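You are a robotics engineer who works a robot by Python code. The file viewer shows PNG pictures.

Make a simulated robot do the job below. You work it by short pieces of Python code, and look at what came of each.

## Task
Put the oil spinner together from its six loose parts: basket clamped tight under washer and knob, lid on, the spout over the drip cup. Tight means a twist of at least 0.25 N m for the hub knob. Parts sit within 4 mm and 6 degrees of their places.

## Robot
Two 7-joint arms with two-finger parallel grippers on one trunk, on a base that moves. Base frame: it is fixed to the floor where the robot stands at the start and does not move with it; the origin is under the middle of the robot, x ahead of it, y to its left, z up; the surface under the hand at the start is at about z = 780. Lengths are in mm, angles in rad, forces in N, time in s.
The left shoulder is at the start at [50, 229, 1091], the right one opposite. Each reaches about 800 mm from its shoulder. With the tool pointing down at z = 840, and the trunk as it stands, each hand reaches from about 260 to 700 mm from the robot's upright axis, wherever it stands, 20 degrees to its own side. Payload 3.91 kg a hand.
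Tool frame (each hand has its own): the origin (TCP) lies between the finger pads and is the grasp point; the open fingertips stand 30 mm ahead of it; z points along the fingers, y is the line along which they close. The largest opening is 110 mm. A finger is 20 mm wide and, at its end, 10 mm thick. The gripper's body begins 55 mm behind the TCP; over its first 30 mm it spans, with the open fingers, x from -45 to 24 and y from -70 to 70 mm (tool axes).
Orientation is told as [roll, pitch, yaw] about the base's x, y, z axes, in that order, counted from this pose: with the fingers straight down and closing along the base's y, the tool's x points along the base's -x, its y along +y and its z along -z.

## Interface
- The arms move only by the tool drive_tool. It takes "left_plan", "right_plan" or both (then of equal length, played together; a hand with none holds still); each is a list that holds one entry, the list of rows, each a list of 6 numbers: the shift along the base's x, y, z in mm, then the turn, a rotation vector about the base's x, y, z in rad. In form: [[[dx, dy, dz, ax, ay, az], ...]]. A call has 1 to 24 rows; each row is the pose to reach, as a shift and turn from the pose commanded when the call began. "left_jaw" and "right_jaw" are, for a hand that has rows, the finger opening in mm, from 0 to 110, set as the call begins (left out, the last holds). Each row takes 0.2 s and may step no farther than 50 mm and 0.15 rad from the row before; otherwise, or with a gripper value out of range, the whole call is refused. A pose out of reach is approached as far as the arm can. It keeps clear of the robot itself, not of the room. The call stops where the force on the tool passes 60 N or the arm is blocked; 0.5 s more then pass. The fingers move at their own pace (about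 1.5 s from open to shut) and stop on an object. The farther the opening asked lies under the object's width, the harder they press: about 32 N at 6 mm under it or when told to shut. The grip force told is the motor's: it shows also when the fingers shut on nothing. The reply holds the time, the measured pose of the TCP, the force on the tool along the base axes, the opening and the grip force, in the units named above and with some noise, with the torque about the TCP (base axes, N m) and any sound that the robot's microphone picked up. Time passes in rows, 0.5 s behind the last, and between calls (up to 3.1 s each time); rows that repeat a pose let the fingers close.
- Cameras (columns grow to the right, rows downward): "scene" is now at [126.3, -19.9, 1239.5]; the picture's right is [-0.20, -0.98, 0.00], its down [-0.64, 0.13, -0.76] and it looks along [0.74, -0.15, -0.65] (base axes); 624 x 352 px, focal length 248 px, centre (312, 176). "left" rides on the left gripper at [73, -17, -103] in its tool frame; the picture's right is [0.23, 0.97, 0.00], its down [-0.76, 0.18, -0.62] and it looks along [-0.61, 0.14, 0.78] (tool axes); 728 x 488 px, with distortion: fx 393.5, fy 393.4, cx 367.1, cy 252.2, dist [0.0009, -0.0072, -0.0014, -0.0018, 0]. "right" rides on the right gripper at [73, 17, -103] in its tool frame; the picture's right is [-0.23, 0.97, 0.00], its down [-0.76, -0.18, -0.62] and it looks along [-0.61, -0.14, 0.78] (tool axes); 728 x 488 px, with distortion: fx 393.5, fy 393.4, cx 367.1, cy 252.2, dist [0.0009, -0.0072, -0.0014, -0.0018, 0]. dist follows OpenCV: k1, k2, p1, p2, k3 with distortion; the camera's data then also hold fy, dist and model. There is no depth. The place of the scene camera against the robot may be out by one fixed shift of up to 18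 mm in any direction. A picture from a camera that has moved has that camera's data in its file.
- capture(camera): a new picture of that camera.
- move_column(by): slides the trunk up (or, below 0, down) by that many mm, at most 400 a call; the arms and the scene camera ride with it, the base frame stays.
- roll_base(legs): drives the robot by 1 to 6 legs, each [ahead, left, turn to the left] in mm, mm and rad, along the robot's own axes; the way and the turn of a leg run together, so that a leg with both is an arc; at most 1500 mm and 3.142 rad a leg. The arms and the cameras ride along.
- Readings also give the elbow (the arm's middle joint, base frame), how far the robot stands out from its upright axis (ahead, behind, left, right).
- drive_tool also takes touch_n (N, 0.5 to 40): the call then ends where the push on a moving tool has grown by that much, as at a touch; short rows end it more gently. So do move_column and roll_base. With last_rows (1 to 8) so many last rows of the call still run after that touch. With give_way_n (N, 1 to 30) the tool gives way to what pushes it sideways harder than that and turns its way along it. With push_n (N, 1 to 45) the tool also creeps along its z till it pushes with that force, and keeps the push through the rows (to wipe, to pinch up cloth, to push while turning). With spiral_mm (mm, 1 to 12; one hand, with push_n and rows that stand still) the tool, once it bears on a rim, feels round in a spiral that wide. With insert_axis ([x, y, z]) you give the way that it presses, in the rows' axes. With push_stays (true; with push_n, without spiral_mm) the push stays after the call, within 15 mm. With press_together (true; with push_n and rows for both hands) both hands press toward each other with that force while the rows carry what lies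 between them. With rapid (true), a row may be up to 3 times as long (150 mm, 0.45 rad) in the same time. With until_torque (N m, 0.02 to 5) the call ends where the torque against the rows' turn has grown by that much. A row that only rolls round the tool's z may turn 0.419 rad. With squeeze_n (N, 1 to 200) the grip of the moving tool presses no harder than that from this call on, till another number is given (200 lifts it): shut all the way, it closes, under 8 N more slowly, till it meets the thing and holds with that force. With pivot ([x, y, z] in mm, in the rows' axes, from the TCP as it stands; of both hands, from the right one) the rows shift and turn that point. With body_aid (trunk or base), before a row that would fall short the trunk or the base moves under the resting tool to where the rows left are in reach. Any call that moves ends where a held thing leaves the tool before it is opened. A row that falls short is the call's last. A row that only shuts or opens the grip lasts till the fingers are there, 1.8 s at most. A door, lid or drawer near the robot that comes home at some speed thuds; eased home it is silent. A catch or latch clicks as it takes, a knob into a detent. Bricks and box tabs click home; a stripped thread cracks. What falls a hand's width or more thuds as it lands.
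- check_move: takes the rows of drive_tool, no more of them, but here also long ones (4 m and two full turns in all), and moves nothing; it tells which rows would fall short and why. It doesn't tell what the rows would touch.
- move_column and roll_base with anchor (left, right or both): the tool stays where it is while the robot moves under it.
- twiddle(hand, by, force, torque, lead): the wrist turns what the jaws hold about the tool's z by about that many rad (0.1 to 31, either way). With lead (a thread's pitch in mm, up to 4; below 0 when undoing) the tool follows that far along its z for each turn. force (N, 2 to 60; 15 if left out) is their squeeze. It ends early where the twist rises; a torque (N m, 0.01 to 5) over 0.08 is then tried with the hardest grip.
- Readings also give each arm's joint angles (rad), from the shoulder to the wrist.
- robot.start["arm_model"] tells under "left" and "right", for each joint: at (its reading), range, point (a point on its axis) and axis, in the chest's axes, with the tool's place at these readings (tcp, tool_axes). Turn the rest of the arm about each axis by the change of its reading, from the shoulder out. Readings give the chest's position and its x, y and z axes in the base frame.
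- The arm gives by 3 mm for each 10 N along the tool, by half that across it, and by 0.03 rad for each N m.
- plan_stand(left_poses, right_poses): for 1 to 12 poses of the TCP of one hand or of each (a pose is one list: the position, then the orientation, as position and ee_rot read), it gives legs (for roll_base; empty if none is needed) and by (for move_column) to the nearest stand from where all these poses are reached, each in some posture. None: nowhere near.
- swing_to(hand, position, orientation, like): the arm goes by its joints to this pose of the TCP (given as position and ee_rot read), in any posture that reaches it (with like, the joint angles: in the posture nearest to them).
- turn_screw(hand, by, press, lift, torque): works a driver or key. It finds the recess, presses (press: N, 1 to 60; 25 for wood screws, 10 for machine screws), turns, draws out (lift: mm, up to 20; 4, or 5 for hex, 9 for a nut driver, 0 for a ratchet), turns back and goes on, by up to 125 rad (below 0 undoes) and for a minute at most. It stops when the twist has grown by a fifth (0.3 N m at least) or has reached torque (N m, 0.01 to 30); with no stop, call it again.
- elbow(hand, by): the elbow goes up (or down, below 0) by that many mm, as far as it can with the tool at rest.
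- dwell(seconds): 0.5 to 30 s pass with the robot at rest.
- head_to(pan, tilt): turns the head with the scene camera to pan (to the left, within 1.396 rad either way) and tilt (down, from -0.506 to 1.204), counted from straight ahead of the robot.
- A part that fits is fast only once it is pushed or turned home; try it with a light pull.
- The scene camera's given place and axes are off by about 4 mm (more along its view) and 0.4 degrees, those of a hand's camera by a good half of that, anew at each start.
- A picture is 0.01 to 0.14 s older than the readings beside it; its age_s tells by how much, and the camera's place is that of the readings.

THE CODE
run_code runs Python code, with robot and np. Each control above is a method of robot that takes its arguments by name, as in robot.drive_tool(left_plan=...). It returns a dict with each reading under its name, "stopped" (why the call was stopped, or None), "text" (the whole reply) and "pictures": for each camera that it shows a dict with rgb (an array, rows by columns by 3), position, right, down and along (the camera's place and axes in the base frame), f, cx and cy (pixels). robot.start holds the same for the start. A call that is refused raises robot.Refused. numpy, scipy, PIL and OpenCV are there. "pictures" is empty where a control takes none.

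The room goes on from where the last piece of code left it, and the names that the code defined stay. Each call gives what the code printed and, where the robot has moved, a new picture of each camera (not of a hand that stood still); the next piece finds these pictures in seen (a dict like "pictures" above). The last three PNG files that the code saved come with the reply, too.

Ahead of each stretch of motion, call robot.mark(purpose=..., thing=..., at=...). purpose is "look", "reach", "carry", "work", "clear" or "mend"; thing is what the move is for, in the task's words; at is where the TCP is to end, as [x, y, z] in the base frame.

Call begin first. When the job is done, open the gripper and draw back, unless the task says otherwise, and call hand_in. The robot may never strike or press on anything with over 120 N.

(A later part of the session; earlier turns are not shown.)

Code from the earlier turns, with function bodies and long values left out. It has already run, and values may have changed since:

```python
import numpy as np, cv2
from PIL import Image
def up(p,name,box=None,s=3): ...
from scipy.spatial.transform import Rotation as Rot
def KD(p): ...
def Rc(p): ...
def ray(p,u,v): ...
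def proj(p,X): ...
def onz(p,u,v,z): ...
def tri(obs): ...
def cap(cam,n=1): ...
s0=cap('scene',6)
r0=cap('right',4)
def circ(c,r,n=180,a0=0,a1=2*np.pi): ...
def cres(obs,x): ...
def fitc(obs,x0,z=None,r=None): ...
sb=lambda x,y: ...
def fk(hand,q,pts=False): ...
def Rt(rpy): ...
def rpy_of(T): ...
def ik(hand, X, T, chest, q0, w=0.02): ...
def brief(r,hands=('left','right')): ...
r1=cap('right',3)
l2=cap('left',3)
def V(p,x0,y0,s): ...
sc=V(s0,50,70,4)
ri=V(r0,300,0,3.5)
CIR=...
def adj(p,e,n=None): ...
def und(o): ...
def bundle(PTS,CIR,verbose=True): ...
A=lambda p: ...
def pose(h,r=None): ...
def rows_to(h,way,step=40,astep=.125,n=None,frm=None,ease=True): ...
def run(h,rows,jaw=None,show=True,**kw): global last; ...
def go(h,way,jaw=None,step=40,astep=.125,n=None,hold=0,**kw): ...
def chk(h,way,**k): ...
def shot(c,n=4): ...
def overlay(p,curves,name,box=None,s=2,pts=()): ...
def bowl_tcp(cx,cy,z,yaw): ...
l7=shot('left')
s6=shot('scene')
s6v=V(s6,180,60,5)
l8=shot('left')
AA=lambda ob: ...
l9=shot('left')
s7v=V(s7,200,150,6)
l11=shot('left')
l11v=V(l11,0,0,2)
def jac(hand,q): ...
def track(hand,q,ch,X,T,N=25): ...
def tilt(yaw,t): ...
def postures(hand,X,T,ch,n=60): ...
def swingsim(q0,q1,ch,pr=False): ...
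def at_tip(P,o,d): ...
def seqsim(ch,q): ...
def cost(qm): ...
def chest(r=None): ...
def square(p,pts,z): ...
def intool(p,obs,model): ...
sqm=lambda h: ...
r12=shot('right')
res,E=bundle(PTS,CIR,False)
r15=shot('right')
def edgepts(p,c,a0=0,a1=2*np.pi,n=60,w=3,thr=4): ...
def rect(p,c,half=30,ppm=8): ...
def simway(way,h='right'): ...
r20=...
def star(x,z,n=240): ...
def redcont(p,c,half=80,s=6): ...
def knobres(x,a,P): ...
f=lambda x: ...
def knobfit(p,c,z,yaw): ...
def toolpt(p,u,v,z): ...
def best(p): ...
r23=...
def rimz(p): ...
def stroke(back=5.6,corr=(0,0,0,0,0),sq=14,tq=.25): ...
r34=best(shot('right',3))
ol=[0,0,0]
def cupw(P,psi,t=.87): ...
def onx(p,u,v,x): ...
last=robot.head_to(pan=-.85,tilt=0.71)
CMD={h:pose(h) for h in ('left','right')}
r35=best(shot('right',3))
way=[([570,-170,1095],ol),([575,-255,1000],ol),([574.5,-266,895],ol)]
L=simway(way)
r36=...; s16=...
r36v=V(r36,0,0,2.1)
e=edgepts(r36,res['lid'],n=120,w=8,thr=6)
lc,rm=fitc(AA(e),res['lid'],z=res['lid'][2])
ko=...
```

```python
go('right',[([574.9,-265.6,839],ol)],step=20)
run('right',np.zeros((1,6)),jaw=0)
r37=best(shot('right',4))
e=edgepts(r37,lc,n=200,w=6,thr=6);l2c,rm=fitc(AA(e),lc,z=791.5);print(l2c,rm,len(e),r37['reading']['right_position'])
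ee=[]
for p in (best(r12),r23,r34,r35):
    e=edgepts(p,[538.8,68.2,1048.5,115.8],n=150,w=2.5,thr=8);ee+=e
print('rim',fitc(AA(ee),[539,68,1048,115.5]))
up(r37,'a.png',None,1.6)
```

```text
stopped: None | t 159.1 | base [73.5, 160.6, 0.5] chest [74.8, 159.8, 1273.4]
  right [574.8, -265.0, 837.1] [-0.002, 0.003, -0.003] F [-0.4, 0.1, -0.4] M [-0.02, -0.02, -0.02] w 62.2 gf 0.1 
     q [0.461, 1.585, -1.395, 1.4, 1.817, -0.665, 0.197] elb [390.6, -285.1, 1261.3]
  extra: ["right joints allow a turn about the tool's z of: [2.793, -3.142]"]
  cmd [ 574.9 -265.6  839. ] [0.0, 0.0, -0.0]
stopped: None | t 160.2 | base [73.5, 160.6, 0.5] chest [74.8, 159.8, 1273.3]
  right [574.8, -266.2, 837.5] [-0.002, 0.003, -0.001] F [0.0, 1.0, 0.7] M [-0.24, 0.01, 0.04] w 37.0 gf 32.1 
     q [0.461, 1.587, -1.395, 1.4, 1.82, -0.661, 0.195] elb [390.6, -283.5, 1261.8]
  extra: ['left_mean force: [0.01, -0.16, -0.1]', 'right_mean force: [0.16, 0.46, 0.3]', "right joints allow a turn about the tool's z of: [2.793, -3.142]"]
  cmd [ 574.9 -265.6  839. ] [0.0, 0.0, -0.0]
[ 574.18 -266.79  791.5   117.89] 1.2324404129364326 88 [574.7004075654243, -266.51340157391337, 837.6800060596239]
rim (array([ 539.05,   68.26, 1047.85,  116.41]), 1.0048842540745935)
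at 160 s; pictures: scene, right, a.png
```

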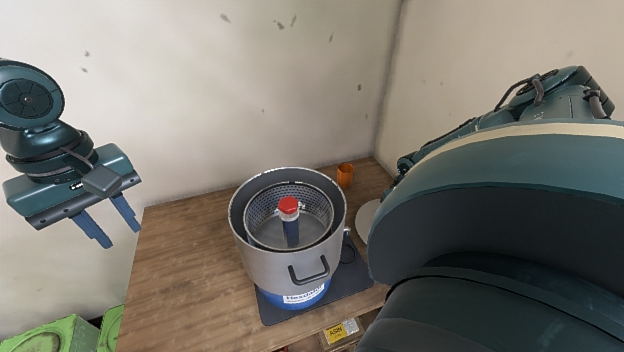

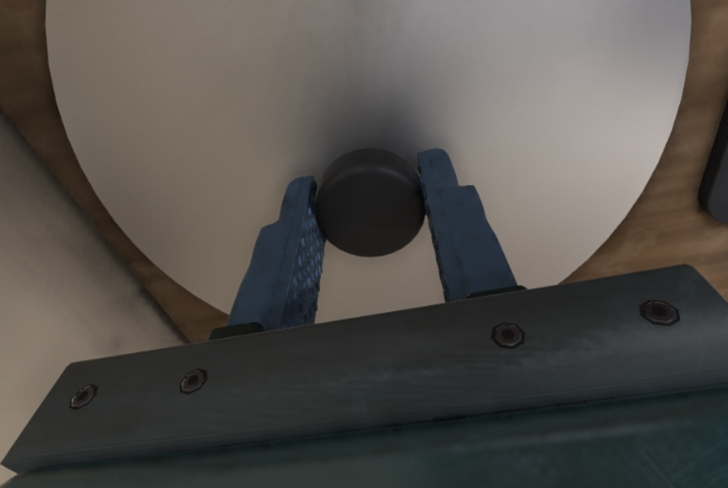

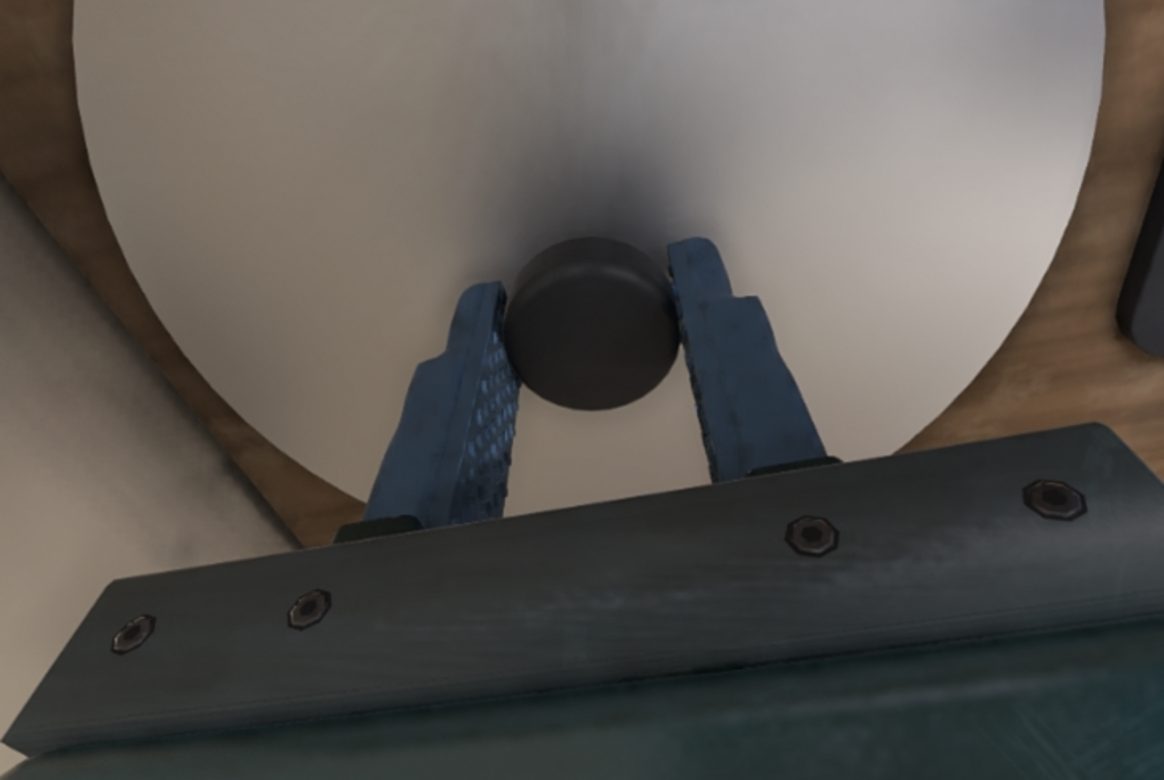

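```python
way=[([575,-255,980],ol),([570,-215,1105],ol),([560,-110,1136],ol),([539.2,68.9,1130],ol)]
L=simway(way);chk('right',way);P=rows_to('right',way,step=36)[:,:3]+CMD['right'][0]
print(np.c_[np.hypot(P[:,0]-539,P[:,1]-68)-235,P[:,2]-59-1049][5:13].T)
robot.mark(purpose='carry',thing='lid',at=[539,68,1096])
if L[:,2].min()>-330:
    go('right',way,step=36)
    r38=best(shot('right',4)); s17=shot('scene',6); print(r38['reading']['right_position'])
    up(s17,'a.png',(200,110,380,310),5)
```

```text
rows 16 err 0.2 elbow min y -298 min z 1266 margin 0.35 end [ 437.05 -196.56 1417.55] [-0.49  2.13  0.44  2.15  1.94 -1.22  1.27]
16 every row is in reach
[[ 83.6   75.48  63.79  42.78  11.67 -21.34 -55.22 -89.34]
 [-89.2  -56.07 -24.06   2.14  15.96  24.44  28.    27.96]]
stopped: None | t 164.4 | base [73.5, 160.6, 0.5] chest [76.6, 160.4, 1274.6]
  right [538.2, 67.6, 1130.2] [-0.003, 0.001, -0.003] F [-0.7, 0.0, -4.0] M [0.02, -0.03, 0.03] w 37.0 gf 31.7 
     q [0.874, 1.107, -0.581, 2.155, 1.508, -2.016, 1.391] elb [473.7, -194.1, 1192.7]
  extra: ["right joints allow a turn about the tool's z of: [1.571, -4.363]"]
  cmd [ 539.2   68.9 1130. ] [0.0, 0.0, -0.0]
[539.0207347457958, 67.5573987012222, 1129.8312393670856]
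at 164 s; pictures: scene, right, a.png
```

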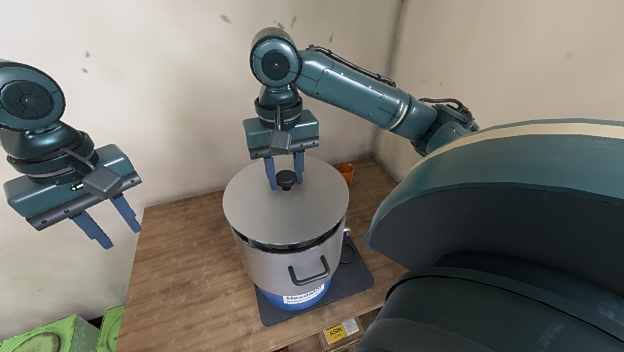

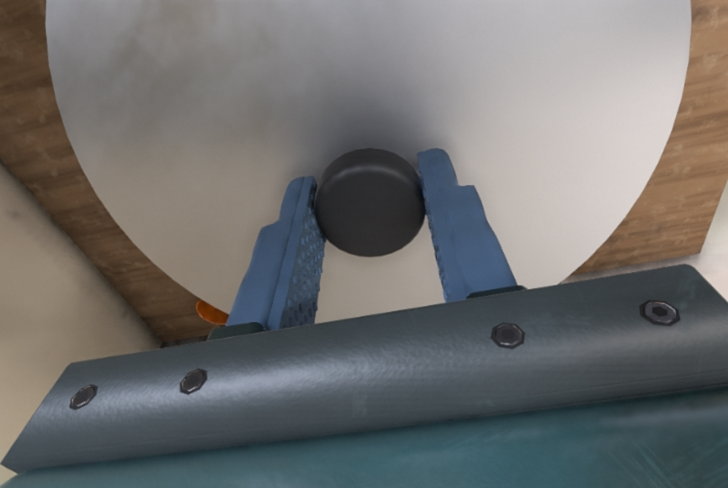

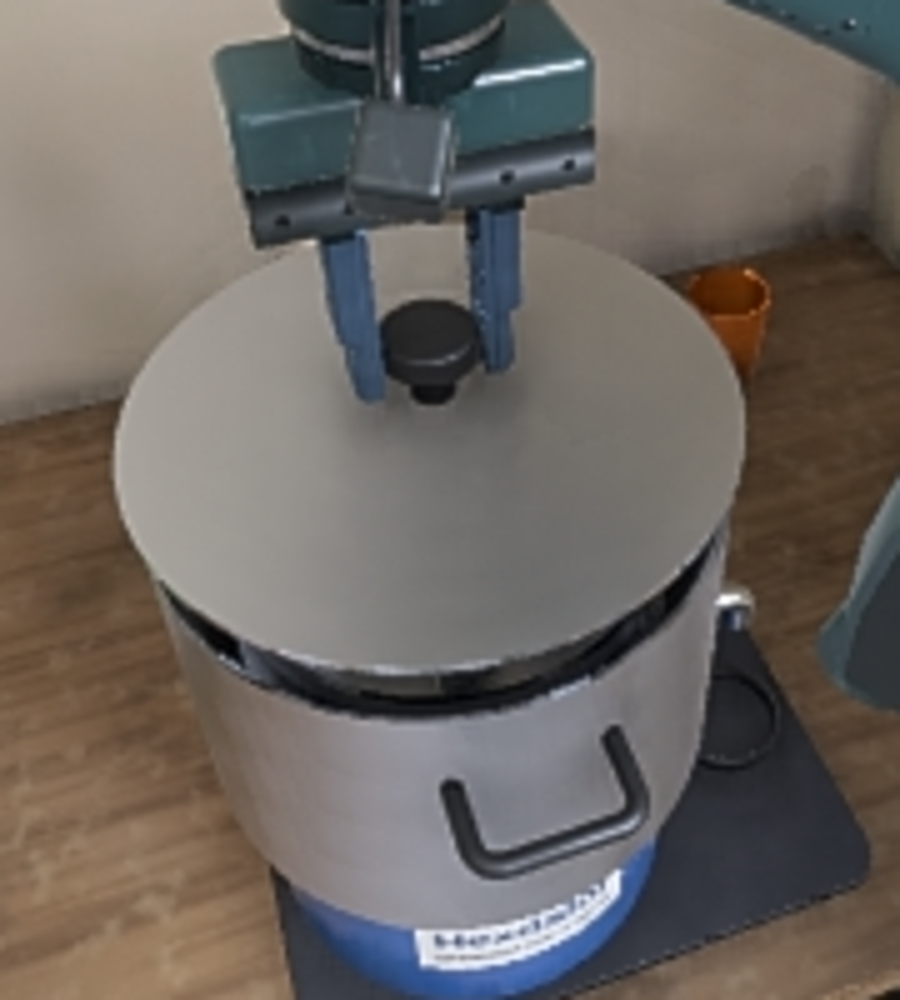

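```python
run('right',[[.4,.8,z,0,.001,0] for z in np.r_[-6,-13,np.arange(-18,-43,-3.)]],touch_n=7)
r39=best(shot('right',4)); s18=shot('scene',6); print(r39['reading']['right_position'])
up(s18,'a.png',(200,110,380,310),5)
```

```text
stopped: stopped in row 10 (right hand): the force on the tool changed by as much as was asked; the commanded pose now lies on the row's line, as far along as the tool got | t 167.0 | base [73.5, 160.6, 0.5] chest [76.0, 160.6, 1272.7]
  right [541.0, 68.9, 1098.2] [-0.002, 0.003, -0.003] F [-0.4, 0.6, -2.5] M [-0.16, 0.0, -0.05] w 37.0 gf 32.2 
     q [0.981, 1.21, -0.838, 2.162, 1.503, -1.824, 1.374] elb [460.8, -213.1, 1217.8]
  extra: ["right joints allow a turn about the tool's z of: [1.571, -4.363]", "stopped in row 10 (right hand): the force on the tool changed by as much as was asked; the commanded pose now lies on the row's line, as far along as the tool got"]
  cmd [ 541.    68.9 1098.2] [-0.002, 0.003, -0.003]
[540.6456127798095, 68.42680661127395, 1098.7498566636548]
at 167 s; pictures: scene, right, a.png
```

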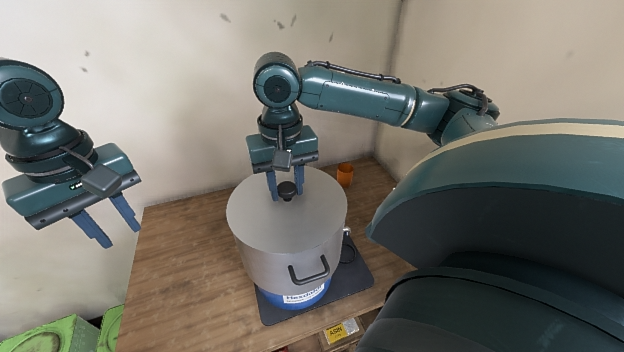

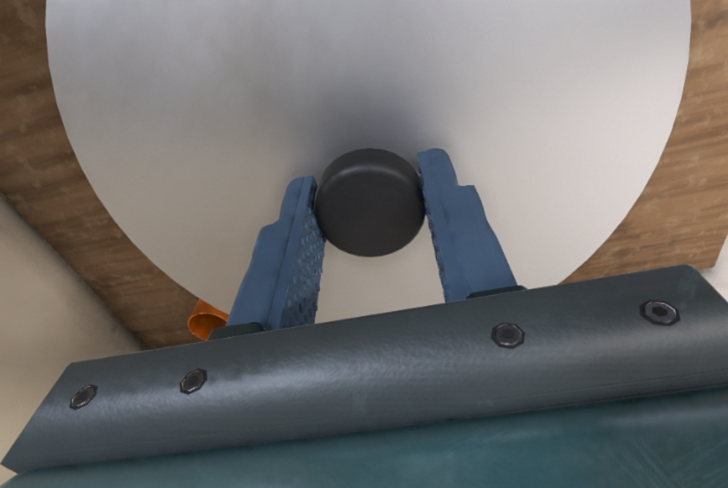

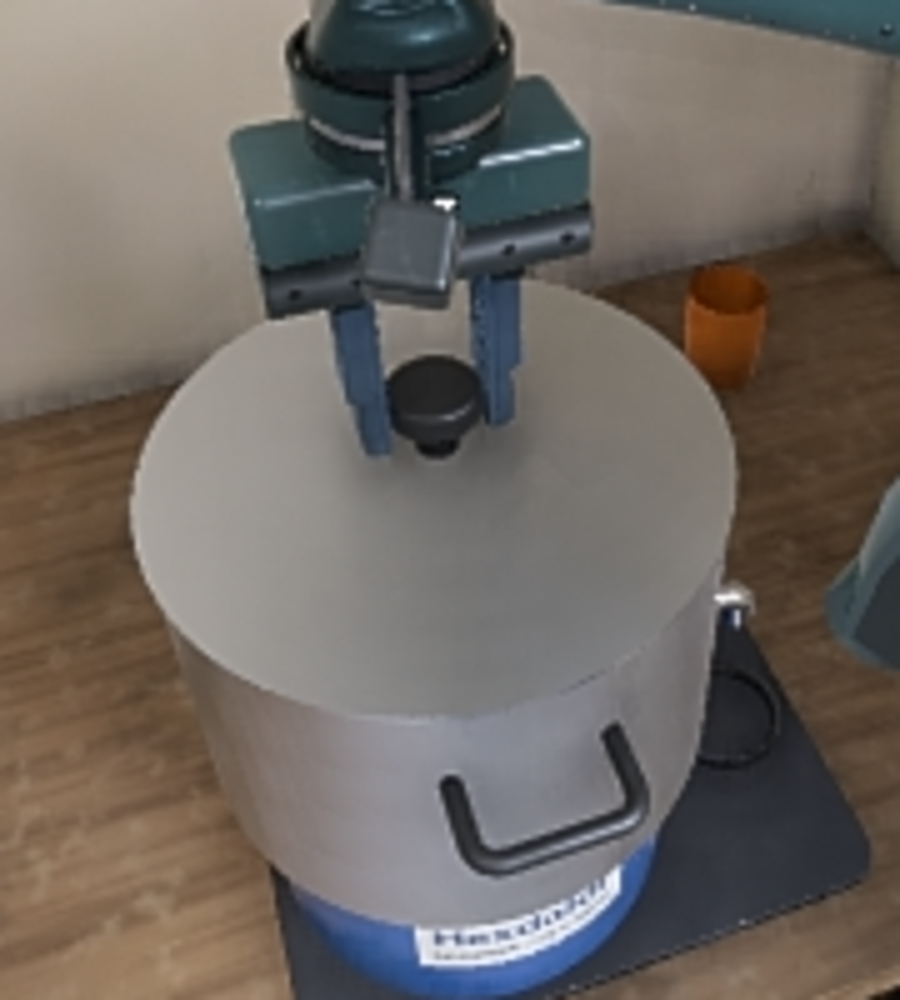

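```python
robot.mark(purpose='work',thing='lid',at=[539.5,68.4,1097])
run('right',[[-1,0,z,.001,0,0] for z in (-1,-2.2,-3.4,-4.5)])
r40=best(shot('right',4)); print(r40['reading']['right_position'])
```

```text
stopped: None | t 168.0 | base [73.5, 160.6, 0.5] chest [75.5, 160.7, 1272.9]
  right [540.5, 69.1, 1098.2] [-0.002, 0.001, -0.003] F [0.2, -0.7, 7.5] M [-0.05, 0.07, 0.04] w 37.0 gf 31.4 
     q [0.979, 1.21, -0.838, 2.162, 1.501, -1.824, 1.374] elb [463.8, -212.6, 1216.5]
  extra: ["right joints allow a turn about the tool's z of: [1.571, -4.363]"]
  cmd [ 540.    68.9 1093.7] [-0.001, 0.003, -0.003]
[540.5619731051056, 68.44063961542213, 1098.9136552885009]
at 168 s; pictures: scene
```

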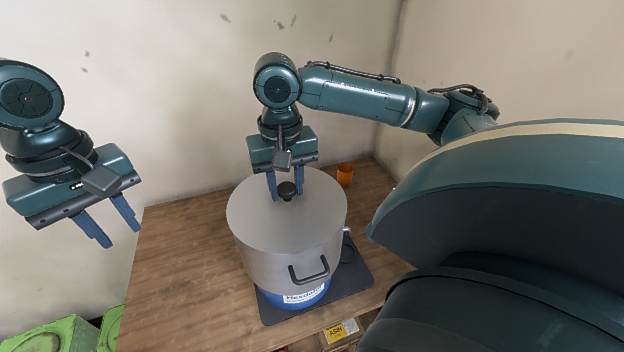

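```python
def sidepts(p,c,w=3,thr=5,n=200):
    e=edgepts(p,c,n=n,w=w,thr=thr);far=[];near=[];a=A(p)
    for o in e:
        X=onz(a,*o[1:],c[2]);nrm=(X-c[:3])[:2];nrm/=np.linalg.norm(nrm)
        (near if nrm@(a['position']-X)[:2]>0 else far).append(o)
    return far,near
def robust(obs,x0,**k):
    obs=AA(obs)
    for t in (2,1.2,.9):
        x,_=fitc(obs,x0,**k);r_=cres(obs,x);obs=[o for o,q in zip(obs,r_) if abs(q)<t];x0=x
    return x,len(obs)
F=[];N=[]
for p in (r0,r1,l2,l7,l8,l9,l11,s0,s6,best(r12),r34,r36):
    f_,n_=sidepts(p,res['lid'],n=70);F+=f_;N+=n_
top_,n=robust(F,res['lid']);print('lid top edge',top_,n)
zs=[]
for o in AA(N):
    oo,d=ray(*o);q=oo[:2]-top_[:2];a_=d[:2]@d[:2];b_=q@d[:2];disc=b_*b_-a_*(q@q-top_[3]**2)
    if disc>a_*60**2: zs.append((o[0]['position'][2],(oo+d*(-b_-np.sqrt(disc))/a_)[2]))
zs=np.array(zs)
for k in np.unique(zs[:,0]):print('near edge z from cam',round(k),np.median(zs[zs[:,0]==k,1]).round(1),(zs[:,0]==k).sum())
s19=shot('scene',10)
Image.fromarray(np.hstack([p['rgb'][155:275,218:358] for p in (s16,s19)])).resize((1568,672),Image.BICUBIC).save('a.png')
up(l9,'b.png',(160,0,260,130),8)
```

```text
lid top edge [ 574.96 -265.68  791.38  118.25] 315
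near edge z from cam 1129 787.5 6
near edge z from cam 1199 790.6 1
near edge z from cam 1214 791.8 8
near edge z from cam 1222 792.5 5
near edge z from cam 1228 791.0 19
near edge z from cam 1237 785.3 4
near edge z from cam 1305 793.2 4
near edge z from cam 1308 785.0 1
near edge z from cam 1396 793.4 8
near edge z from cam 1413 789.3 18
at 168 s; pictures: a.png, b.png
```

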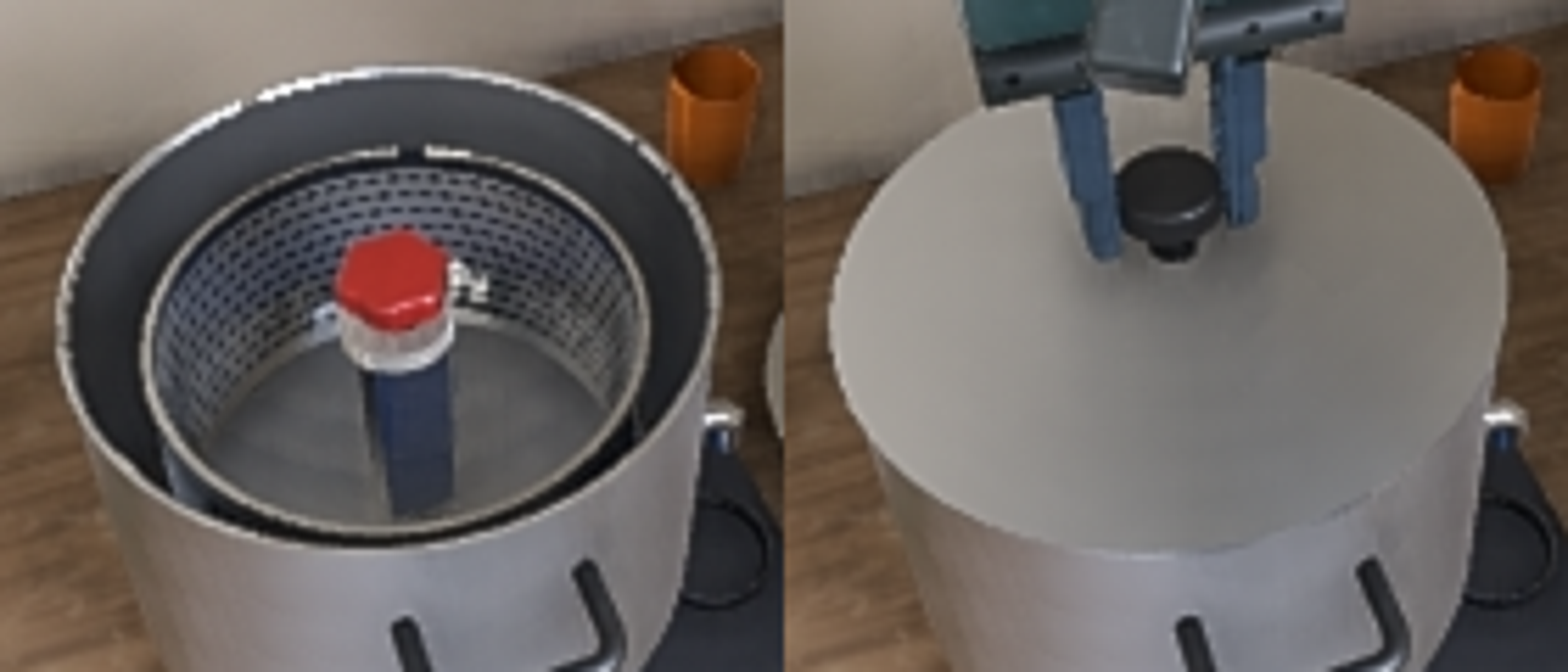

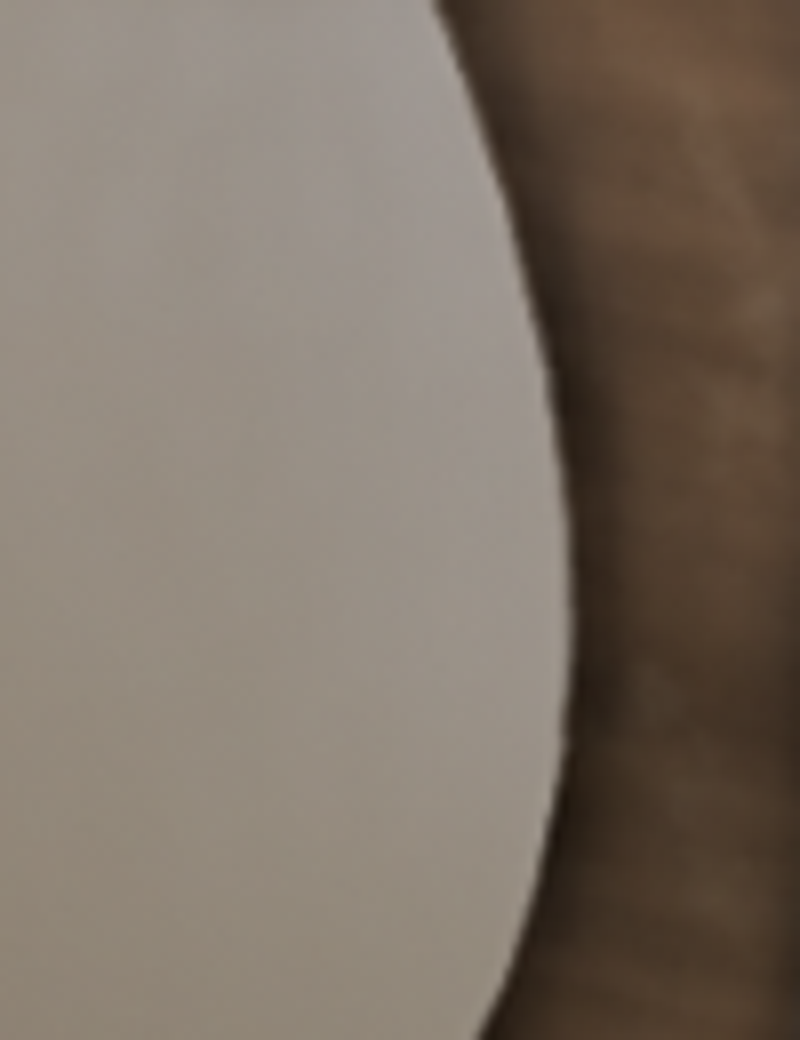

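```python
run('right',[[0,0,z,0,0,0] for z in (-2,-4,-6)])
r41=best(shot('right',4)); print(r41['reading']['right_position'])
def shift(p,q,box):
    a=cv2.cvtColor(p['rgb'][box[1]:box[3],box[0]:box[2]],cv2.COLOR_RGB2GRAY).astype(np.float32);b=cv2.cvtColor(q['rgb'][box[1]:box[3],box[0]:box[2]],cv2.COLOR_RGB2GRAY).astype(np.float32)
    return cv2.findTransformECC(a,b,np.eye(2,3,dtype=np.float32),cv2.MOTION_TRANSLATION)[1][:,2]
s20=shot('scene',8)
print('lid knob px shift',shift(s19,s20,(272,175,302,206)),'handle',shift(s19,s20,(282,250,335,290)))
```

```text
stopped: None | t 168.8 | base [73.5, 160.6, 0.5] chest [74.4, 161.8, 1273.1]
  right [539.5, 69.0, 1099.0] [0.0, -0.004, -0.002] F [2.4, -3.1, 20.6] M [-0.18, 0.01, 0.02] w 37.0 gf 31.9 
     q [0.977, 1.21, -0.838, 2.164, 1.494, -1.82, 1.374] elb [463.8, -212.6, 1216.5]
  extra: ["right joints allow a turn about the tool's z of: [1.571, -4.363]"]
  cmd [ 540.    68.9 1087.7] [-0.001, 0.003, -0.003]
[539.1296344382548, 69.1463675654131, 1099.2132651196798]
lid knob px shift [-0.06 -0.08] handle [-0.1  -0.23]
at 169 s; pictures: scene
```

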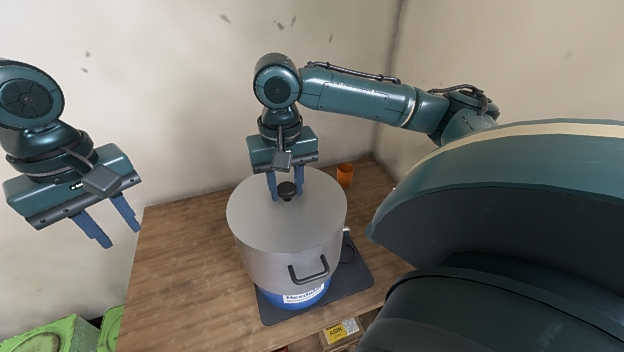

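```python
robot.mark(purpose='clear',thing='lid',at=[545,55,1150])
run('right',[[0,0,5,0,0,0],[0,0,9,0,0,0]])
CMD['right']=pose('right')
def cupw(P,psi,t=.87): o=tilt(psi,t);return at_tip(P,o,12),o
for tz,psi in ((1273,1.0),(1150,1.0),(1070,1.0),(1070,1.3)):
    print('---',tz,psi)
    SEQ=[('up',[545,55,1150],ol),('v',[640,-130,1145],tilt(-.1,.35)),('cup pre',*cupw([760,-200,872+1273-tz],-.2)),('trunk',tz,0),('cup',*cupw([815,-213,830],-.2)),('v',*cupw([700,-210,860],.3)),('pre',*cupw([545,-160,850],psi)),('ring',*cupw([539,-81,835],psi)),('back',*cupw([500,-140,870],psi))]
    seqsim(chest(),np.array(last['right_joint angles']))
```

```text
stopped: None | t 169.4 | base [73.5, 160.6, 0.5] chest [75.5, 160.9, 1272.5]
  right [539.6, 69.0, 1099.0] [0.0, -0.001, -0.003] F [-0.8, -0.3, 1.3] M [-0.01, -0.06, -0.04] w 37.0 gf 32.5 
     q [0.979, 1.21, -0.836, 2.164, 1.499, -1.824, 1.375] elb [463.8, -212.6, 1216.5]
  extra: ["right joints allow a turn about the tool's z of: [1.571, -4.363]"]
  cmd [ 540.    68.9 1096.7] [-0.001, 0.003, -0.003]
--- 1273 1.0
  cup pre  err 0.0 elb [ 415. -258. 1214.] miny -304 marg 0.52 [ 0.63  1.39 -1.41  1.41  0.06 -0.53  1.96]
  cup      err 0.0 elb [ 443. -212. 1163.] miny -256 marg 0.92 [ 0.69  1.15 -1.43  0.95  0.12 -0.32  1.86]
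  pre      err 0.0 elb [ 189. -276. 1107.] miny -289 marg 0.31 [-0.84  0.7   0.59  1.55 -1.17  0.88  1.61]
  ring     err 0.0 elb [ 192. -270. 1098.] miny -275 marg 0.32 [-0.8   0.7   0.4   1.72 -1.33  0.67  1.79]
  back     err 0.0 elb [ 145. -278. 1128.] miny -278 marg 0.14 [-1.01  0.62  0.65  1.77 -1.2   0.82  1.66]
--- 1150 1.0
  cup pre  err 0.0 elb [ 379. -288. 1278.] miny -304 marg 0.53 [ 0.79  1.64 -1.33  1.69  0.47 -0.63  1.55]
  cup      err 0.0 elb [ 416. -261. 1112.] miny -287 marg 0.85 [ 0.8   1.44 -1.33  1.34  0.53 -0.5   1.41]
  pre      err 0.0 elb [ 242. -325. 1183.] miny -325 marg 0.47 [ 1.27  2.1  -2.04  1.86 -0.26  0.56  1.26]
  ring     err 0.0 elb [ 270. -323. 1173.] miny -325 marg 0.46 [ 1.28  2.   -2.09  2.05 -0.26  0.28  1.28]
  back     err 0.0 elb [ 203. -321. 1206.] miny -324 marg 0.33 [ 1.2   2.24 -2.01  2.06 -0.29  0.5   1.26]
--- 1070 1.0
  cup pre  err 0.0 elb [ 355. -298. 1303.] miny -304 marg 0.53 [ 0.86  1.76 -1.19  1.78  0.74 -0.73  1.27]
  cup      err 0.0 elb [ 397. -277. 1061.] miny -297 marg 0.76 [ 0.85  1.56 -1.19  1.48  0.76 -0.63  1.15]
  pre      err 0.0 elb [ 330. -250. 1248.] miny -273 marg 0.32 [ 0.15  2.25 -1.38  1.97  0.76  0.79  0.57]
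  ring     err 0.0 elb [ 326. -263. 1232.] miny -263 marg 0.32 [ 0.24  2.19 -1.29  2.18  0.88  0.49  0.45]
  back     err 0.0 elb [ 301. -237. 1276.] miny -261 marg 0.19 [ 0.21  2.38 -1.47  2.16  0.78  0.78  0.48]
--- 1070 1.3
  cup pre  err 0.0 elb [ 355. -298. 1303.] miny -304 marg 0.53 [ 0.86  1.76 -1.19  1.78  0.74 -0.73  1.27]
  cup      err 0.0 elb [ 397. -277. 1061.] miny -297 marg 0.76 [ 0.85  1.56 -1.19  1.48  0.76 -0.63  1.15]
  pre      err 0.0 elb [ 360. -243. 1236.] miny -267 marg 0.37 [ 0.    2.2  -1.25  1.8   0.55  1.01  0.59]
  ring     err 0.0 elb [ 363. -244. 1234.] miny -244 marg 0.36 [ 0.    2.18 -1.11  2.02  0.6   0.74  0.58]
  back     err 0.0 elb [ 335. -231. 1268.] miny -243 marg 0.24 [ 0.07  2.33 -1.35  2.    0.57  0.97  0.51]
at 169 s; pictures: scene
```

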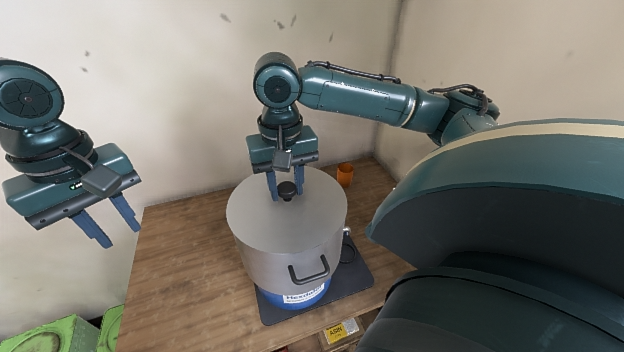

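```python
way=[([543,60,1150],ol),([640,-135,1140],tilt(-.1,.35)),cupw([762,-202,872],-.2)]
full=way+[cupw([815,-213,830],-.2),cupw([700,-210,860],.3),cupw([545,-160,850],1.0),cupw([539,-81,848],1.0),cupw([539,-81,832],1.0),cupw([500,-140,880],1.0)]
X0,T0=CMD['right']
txt=robot.check_move(right_plan=[[np.r_[np.array(X)-X0,Rot.from_matrix(Rt(o)@T0.T).as_rotvec()].tolist() for X,o in full]])['text'];print(txt)
L=simway(way)
if 'every row' in txt and L[:,2].min()>-330:
    robot.mark(purpose='reach',thing='drip cup',at=cupw([815,-213,830],-.2)[0].tolist())
    rows=np.r_[np.zeros((2,6)),rows_to('right',way)]
    run('right',rows,jaw=85)
    r42=best(shot('right',4)); s21=shot('scene',8); up(r42,'a.png',None,2.1); up(s21,'b.png',(200,130,380,330),5)
```

```text
every row is in reach
rows 16 err 0.0 elbow min y -305 min z 1215 margin 0.06 end [ 415.94 -257.43 1214.56] [ 0.66  1.39 -1.44  1.4   0.06 -0.52  1.97]
stopped: None | t 174.6 | base [73.5, 160.6, 0.5] chest [75.6, 160.9, 1272.8]
  right [750.4, -199.4, 877.4] [0.003, -0.867, -0.199] F [-0.2, 0.0, 0.4] M [-0.01, 0.02, 0.0] w 85.5 gf 0.1 
     q [0.642, 1.391, -1.435, 1.401, 0.051, -0.52, 1.983] elb [416.7, -257.5, 1214.3]
  extra: ["right joints allow a turn about the tool's z of: [1.047, -5.411]"]
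  cmd [ 753.01 -200.18  879.74] [-0.0, -0.87, -0.2]
at 175 s; pictures: scene, right, a.png, b.png
```

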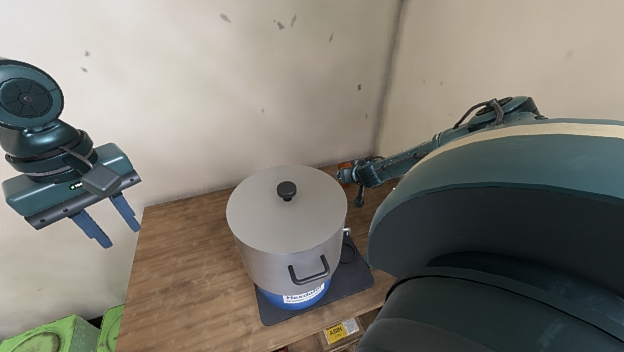

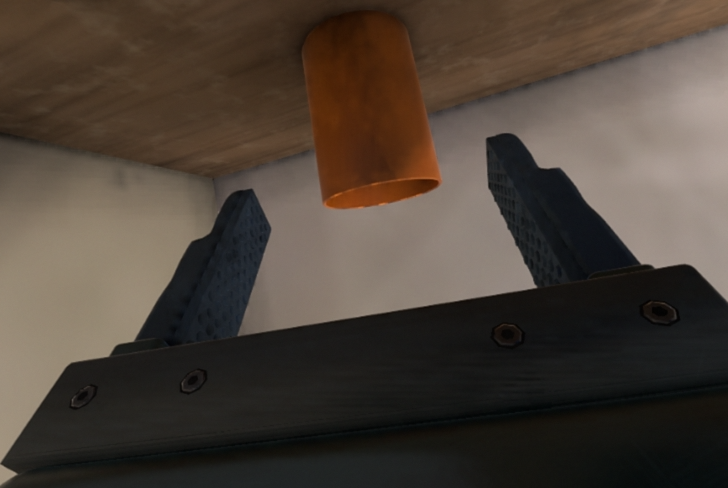

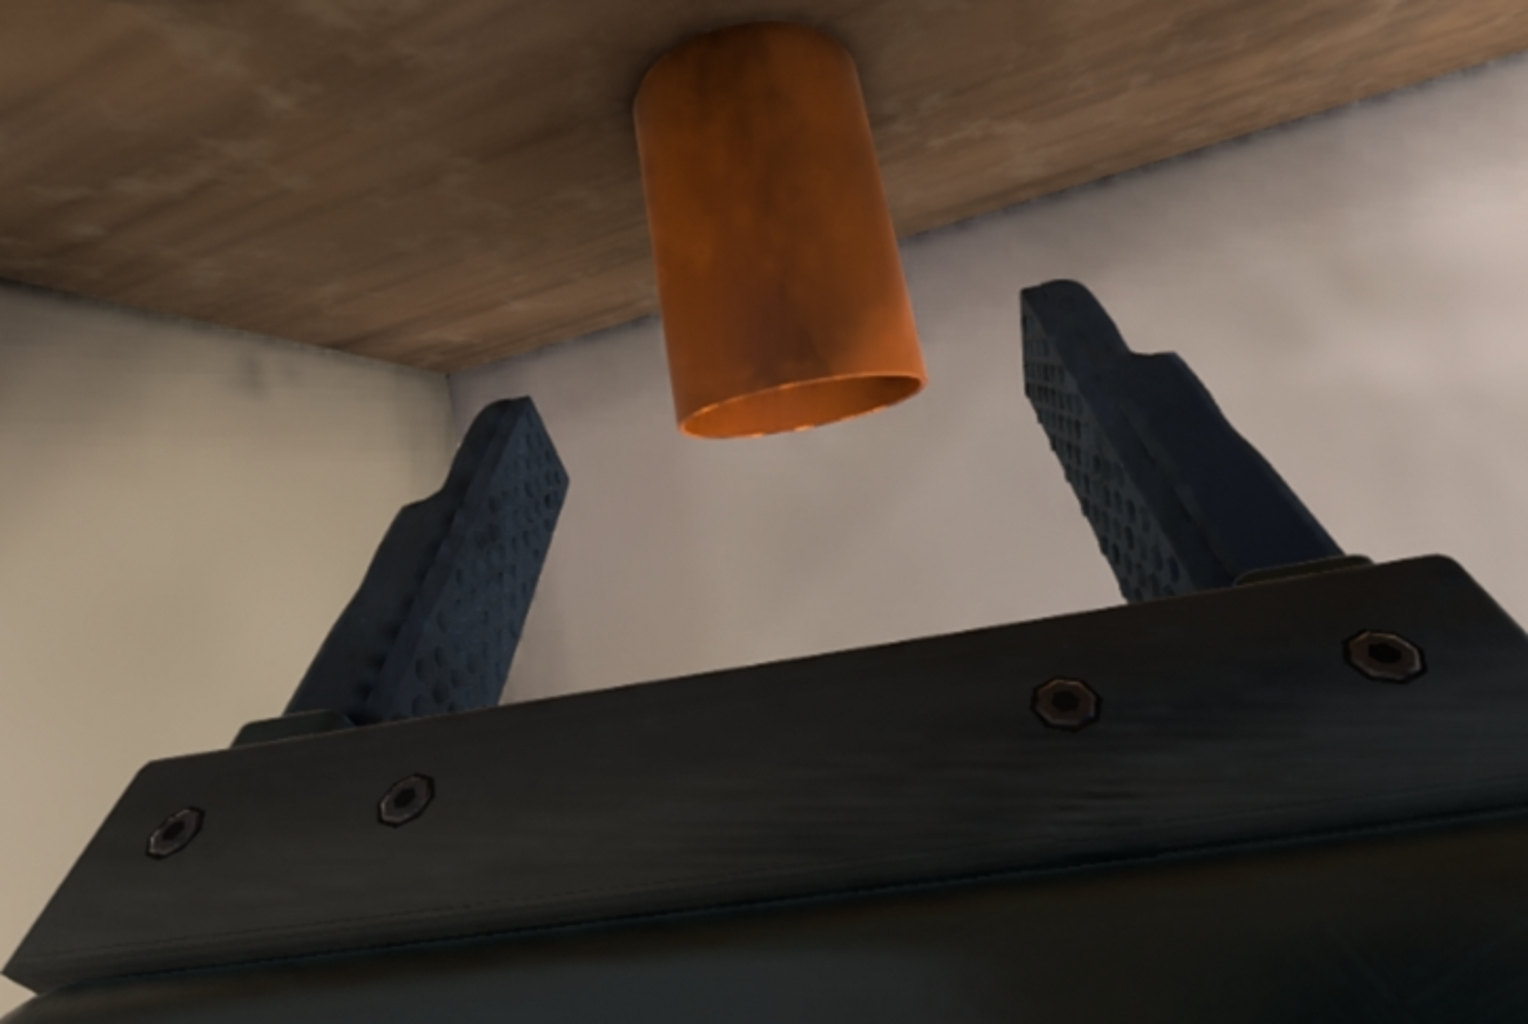

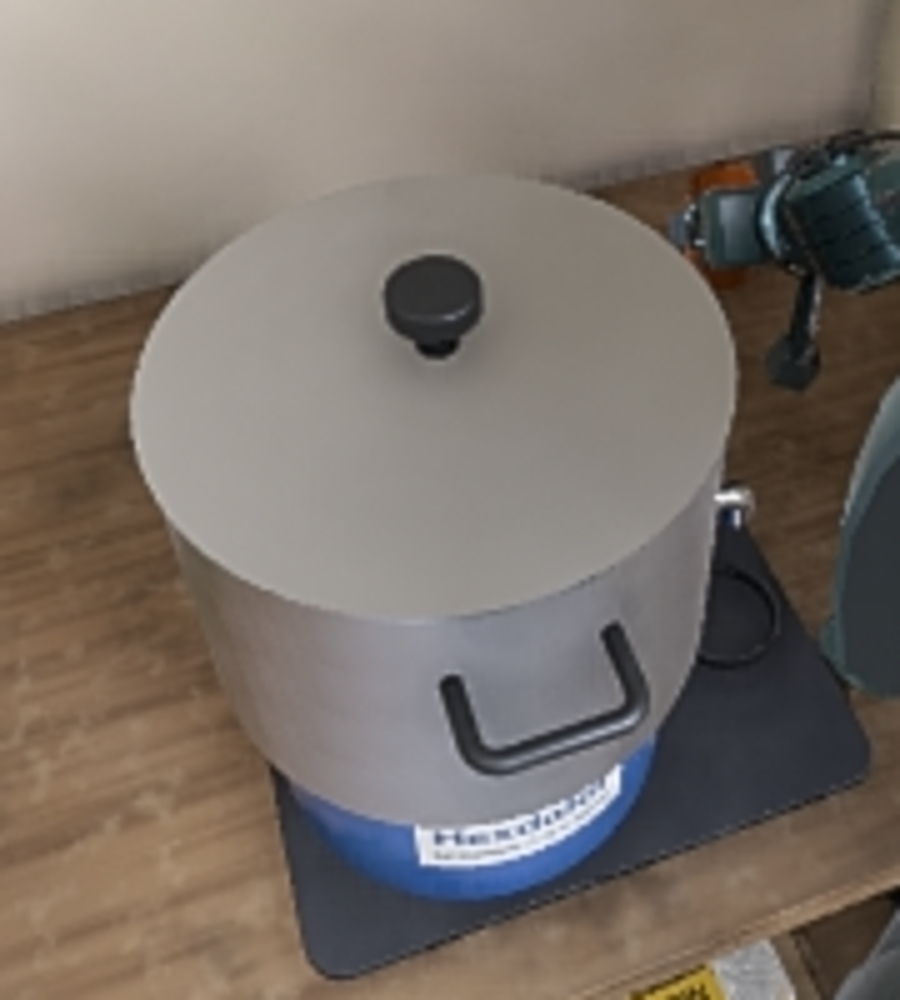

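```python
r42v=V(r42,0,0,2.1)
co=[r42v(*q) for q in [(681,428),(730,400),(800,381),(870,373),(923,380),(880,408),(800,428),(720,437)]]
r20b=best(r20);r15b=best(r15)
co+=[(r20b,621.5,235),(r20b,640,197),(r20b,680,163),(r20b,720,147),(r20b,632,260)]+[(r15b,608,10),(r15b,625,58),(r15b,665,101),(r15b,715,119)]
cc,rm=fitc(AA(co+CIR['cup'][1]),res['cup']);print(cc,rm)
print('bottom',fitc(AA([r42v(*q) for q in [(634,108),(650,70),(700,35),(765,21),(820,28),(852,55)]]),[815,-213,780,26],z=780))
print('top here',fitc(AA(co[:8]),cc,r=cc[3]))
print(r42['reading']['right_position'],res['ring'])
```

```text
[ 814.13 -210.95  854.16   28.11] 0.7023580135547042
bottom (array([ 813.52, -211.37,  780.  ,   25.89]), 0.2169458844943516)
top here (array([ 813.96, -211.57,  853.91,   28.11]), 0.3196560668699973)
[750.4774969957181, -199.5378930102678, 877.1310030791391] [539.18 -80.21 791.93  30.88]
at 175 s; pictures: none, as the robot has not moved
```

```python
CMD['right']=pose('right',r42['reading'])
go('right',[cupw([814,-212,830],-.2)],step=20)
run('right',np.zeros((1,6)),jaw=0,squeeze_n=15)
r43=best(shot('right',4));print(r43['reading']['right_position']); up(r43,'a.png',None,2.1)
```

```text
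stopped: None | t 176.0 | base [73.5, 160.6, 0.5] chest [75.9, 160.9, 1272.4]
  right [806.0, -210.6, 839.1] [0.002, -0.874, -0.204] F [0.0, 0.2, -0.6] M [0.01, 0.03, -0.02] w 85.5 gf 0.0 
     q [0.733, 1.159, -1.511, 0.962, 0.094, -0.325, 1.937] elb [447.4, -211.7, 1167.0]
  extra: ["right joints allow a turn about the tool's z of: [5.061, -5.76]"]
  cmd [ 805.01 -210.18  837.74] [0.0, -0.87, -0.2]
stopped: None | t 178.1 | base [73.5, 160.6, 0.5] chest [75.8, 160.9, 1272.4]
  right [806.8, -211.9, 839.5] [0.0, -0.874, -0.204] F [-0.2, -0.2, 0.3] M [0.01, -0.01, 0.02] w 55.8 gf 12.5 
     q [0.731, 1.157, -1.508, 0.958, 0.093, -0.325, 1.937] elb [447.3, -210.7, 1165.2]
  extra: ['left_mean force: [0.03, 0.07, -0.04]', 'right_mean force: [-0.04, -0.25, -0.04]', "right joints allow a turn about the tool's z of: [5.061, -5.76]"]
  cmd [ 805.01 -210.18  837.74] [0.0, -0.87, -0.2]
[806.9718247388658, -212.09156665530784, 839.5592029187086]
at 178 s; pictures: scene, right, a.png
```

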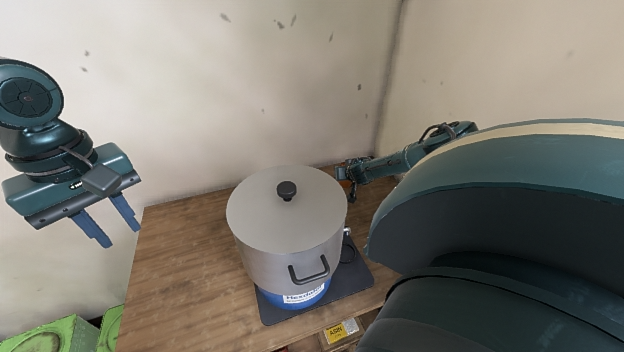

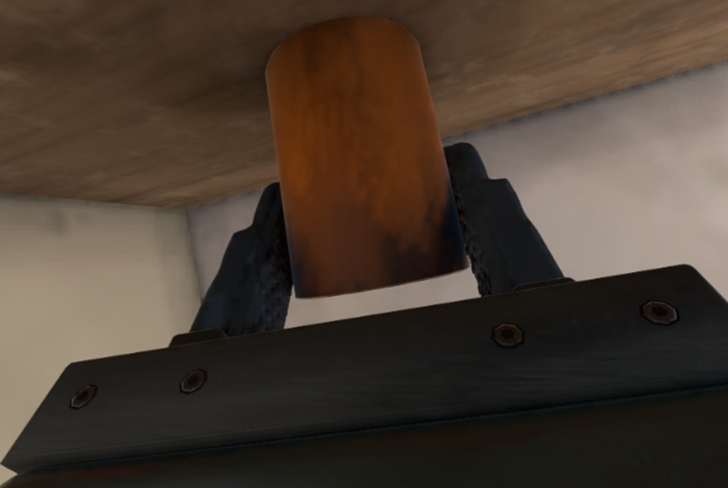

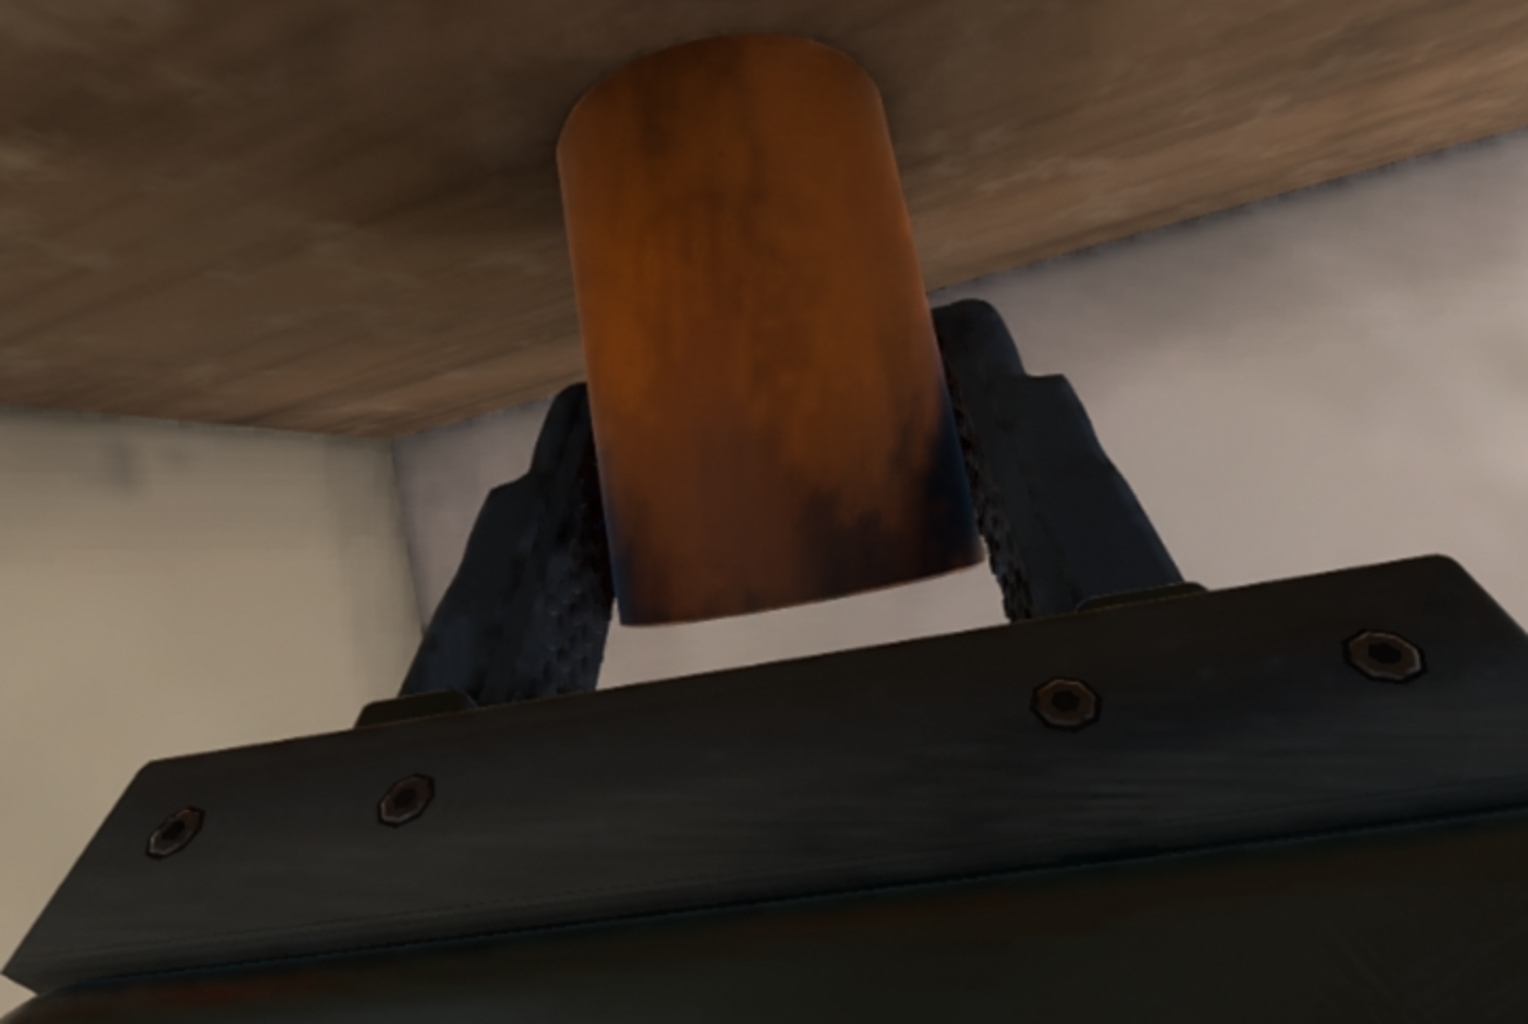

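```python
r43v=V(r43,0,0,2.1)
bo=[r43v(*q) for q in [(558,150),(580,100),(650,55),(750,33),(820,41),(865,68)]]
cb,rm=fitc(AA(bo),[814,-212,780,26],z=780);X,T=pose('right',r43['reading']);CUP=T.T@(cb[:3]-X);print(cb,rm,CUP);CUP[1]=0
Tg=T.copy()
def cupb(P,psi):
    Tn=Rot.from_euler('z',psi+.204).as_matrix()@Tg;return np.array(P,float)-Tn@CUP,Tn
CMD['right']=(X,T)
way=[cupb([790,-210,810],-.15),cupb([680,-205,818],.35),cupb([560,-165,800],1.0)]
L=simway(way);chk('right',way,step=28,astep=.09)
ch=chest();q=np.array(last['right_joint angles'])
for w in rows_to('right',way,28,.09):
    q,lg=track('right',q,ch,X+w[:3],Rot.from_rotvec(w[3:]).as_matrix()@T,4);print(q,lg[-1,:4].round())
```

```text
[ 815.84 -214.12  780.     26.22] 0.41320271094328004 [39.84 -0.19 45.2 ]
rows 12 err 752.0 elbow min y -306 min z 1019 margin 0.00 end [ 421.21 -260.46 1275.01] [-1.14  1.75 -0.35  1.5  -2.04 -0.86 -2.94]
16 every row is in reach
[ 0.74  1.21 -1.51  1.04  0.1  -0.35  1.93] [   0.  442. -222. 1178.]
[ 0.73  1.3  -1.51  1.19  0.07 -0.38  1.93] [   0.  431. -240. 1197.]
[ 0.65  1.38 -1.46  1.31 -0.1  -0.36  2.06] [   0.  416. -257. 1212.]
[ 0.56  1.44 -1.42  1.38 -0.33 -0.32  2.24] [   0.  405. -267. 1224.]
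[ 0.47  1.49 -1.38  1.43 -0.62 -0.3   2.48] [   0.  397. -275. 1234.]
[ 0.4   1.53 -1.37  1.46 -0.95 -0.29  2.76] [   0.  392. -279. 1244.]
[ 0.28  1.56 -1.3   1.49 -1.21 -0.32  2.96] [   5.  388. -283. 1253.]
[ 1.71  1.64 -2.57  1.58 -1.34 -0.29  2.96] [  72.  370. -292. 1254.]
[ 1.61  1.72 -2.57  1.65 -1.48 -0.25  2.96] [  33.  347. -303. 1254.]
[ 0.86  1.96 -1.72  1.94 -1.64 -0.13  2.96] [ 114.  304. -311. 1335.]
[ 1.12  1.67 -2.24  1.75 -1.57 -0.41  2.96] [  61.  362. -297. 1268.]
[-0.15  1.66 -1.12  1.78 -1.58 -0.56  2.96] [  69.  387. -284. 1280.]
[-0.82  0.82  0.05  2.13 -2.29 -0.03  2.96] [ 271.  216. -283. 1114.]
[-1.1   2.33 -0.88  1.75 -1.19 -1.35  3.  ] [ 141.  505. -135. 1353.]
[-1.15  2.25 -0.77  1.44 -1.23 -1.26  2.99] [ 208.  501. -153. 1334.]
[-1.15  1.84 -0.46  1.75 -1.73 -0.91  2.99] [  58.  439. -245. 1286.]
at 178 s; pictures: scene
```

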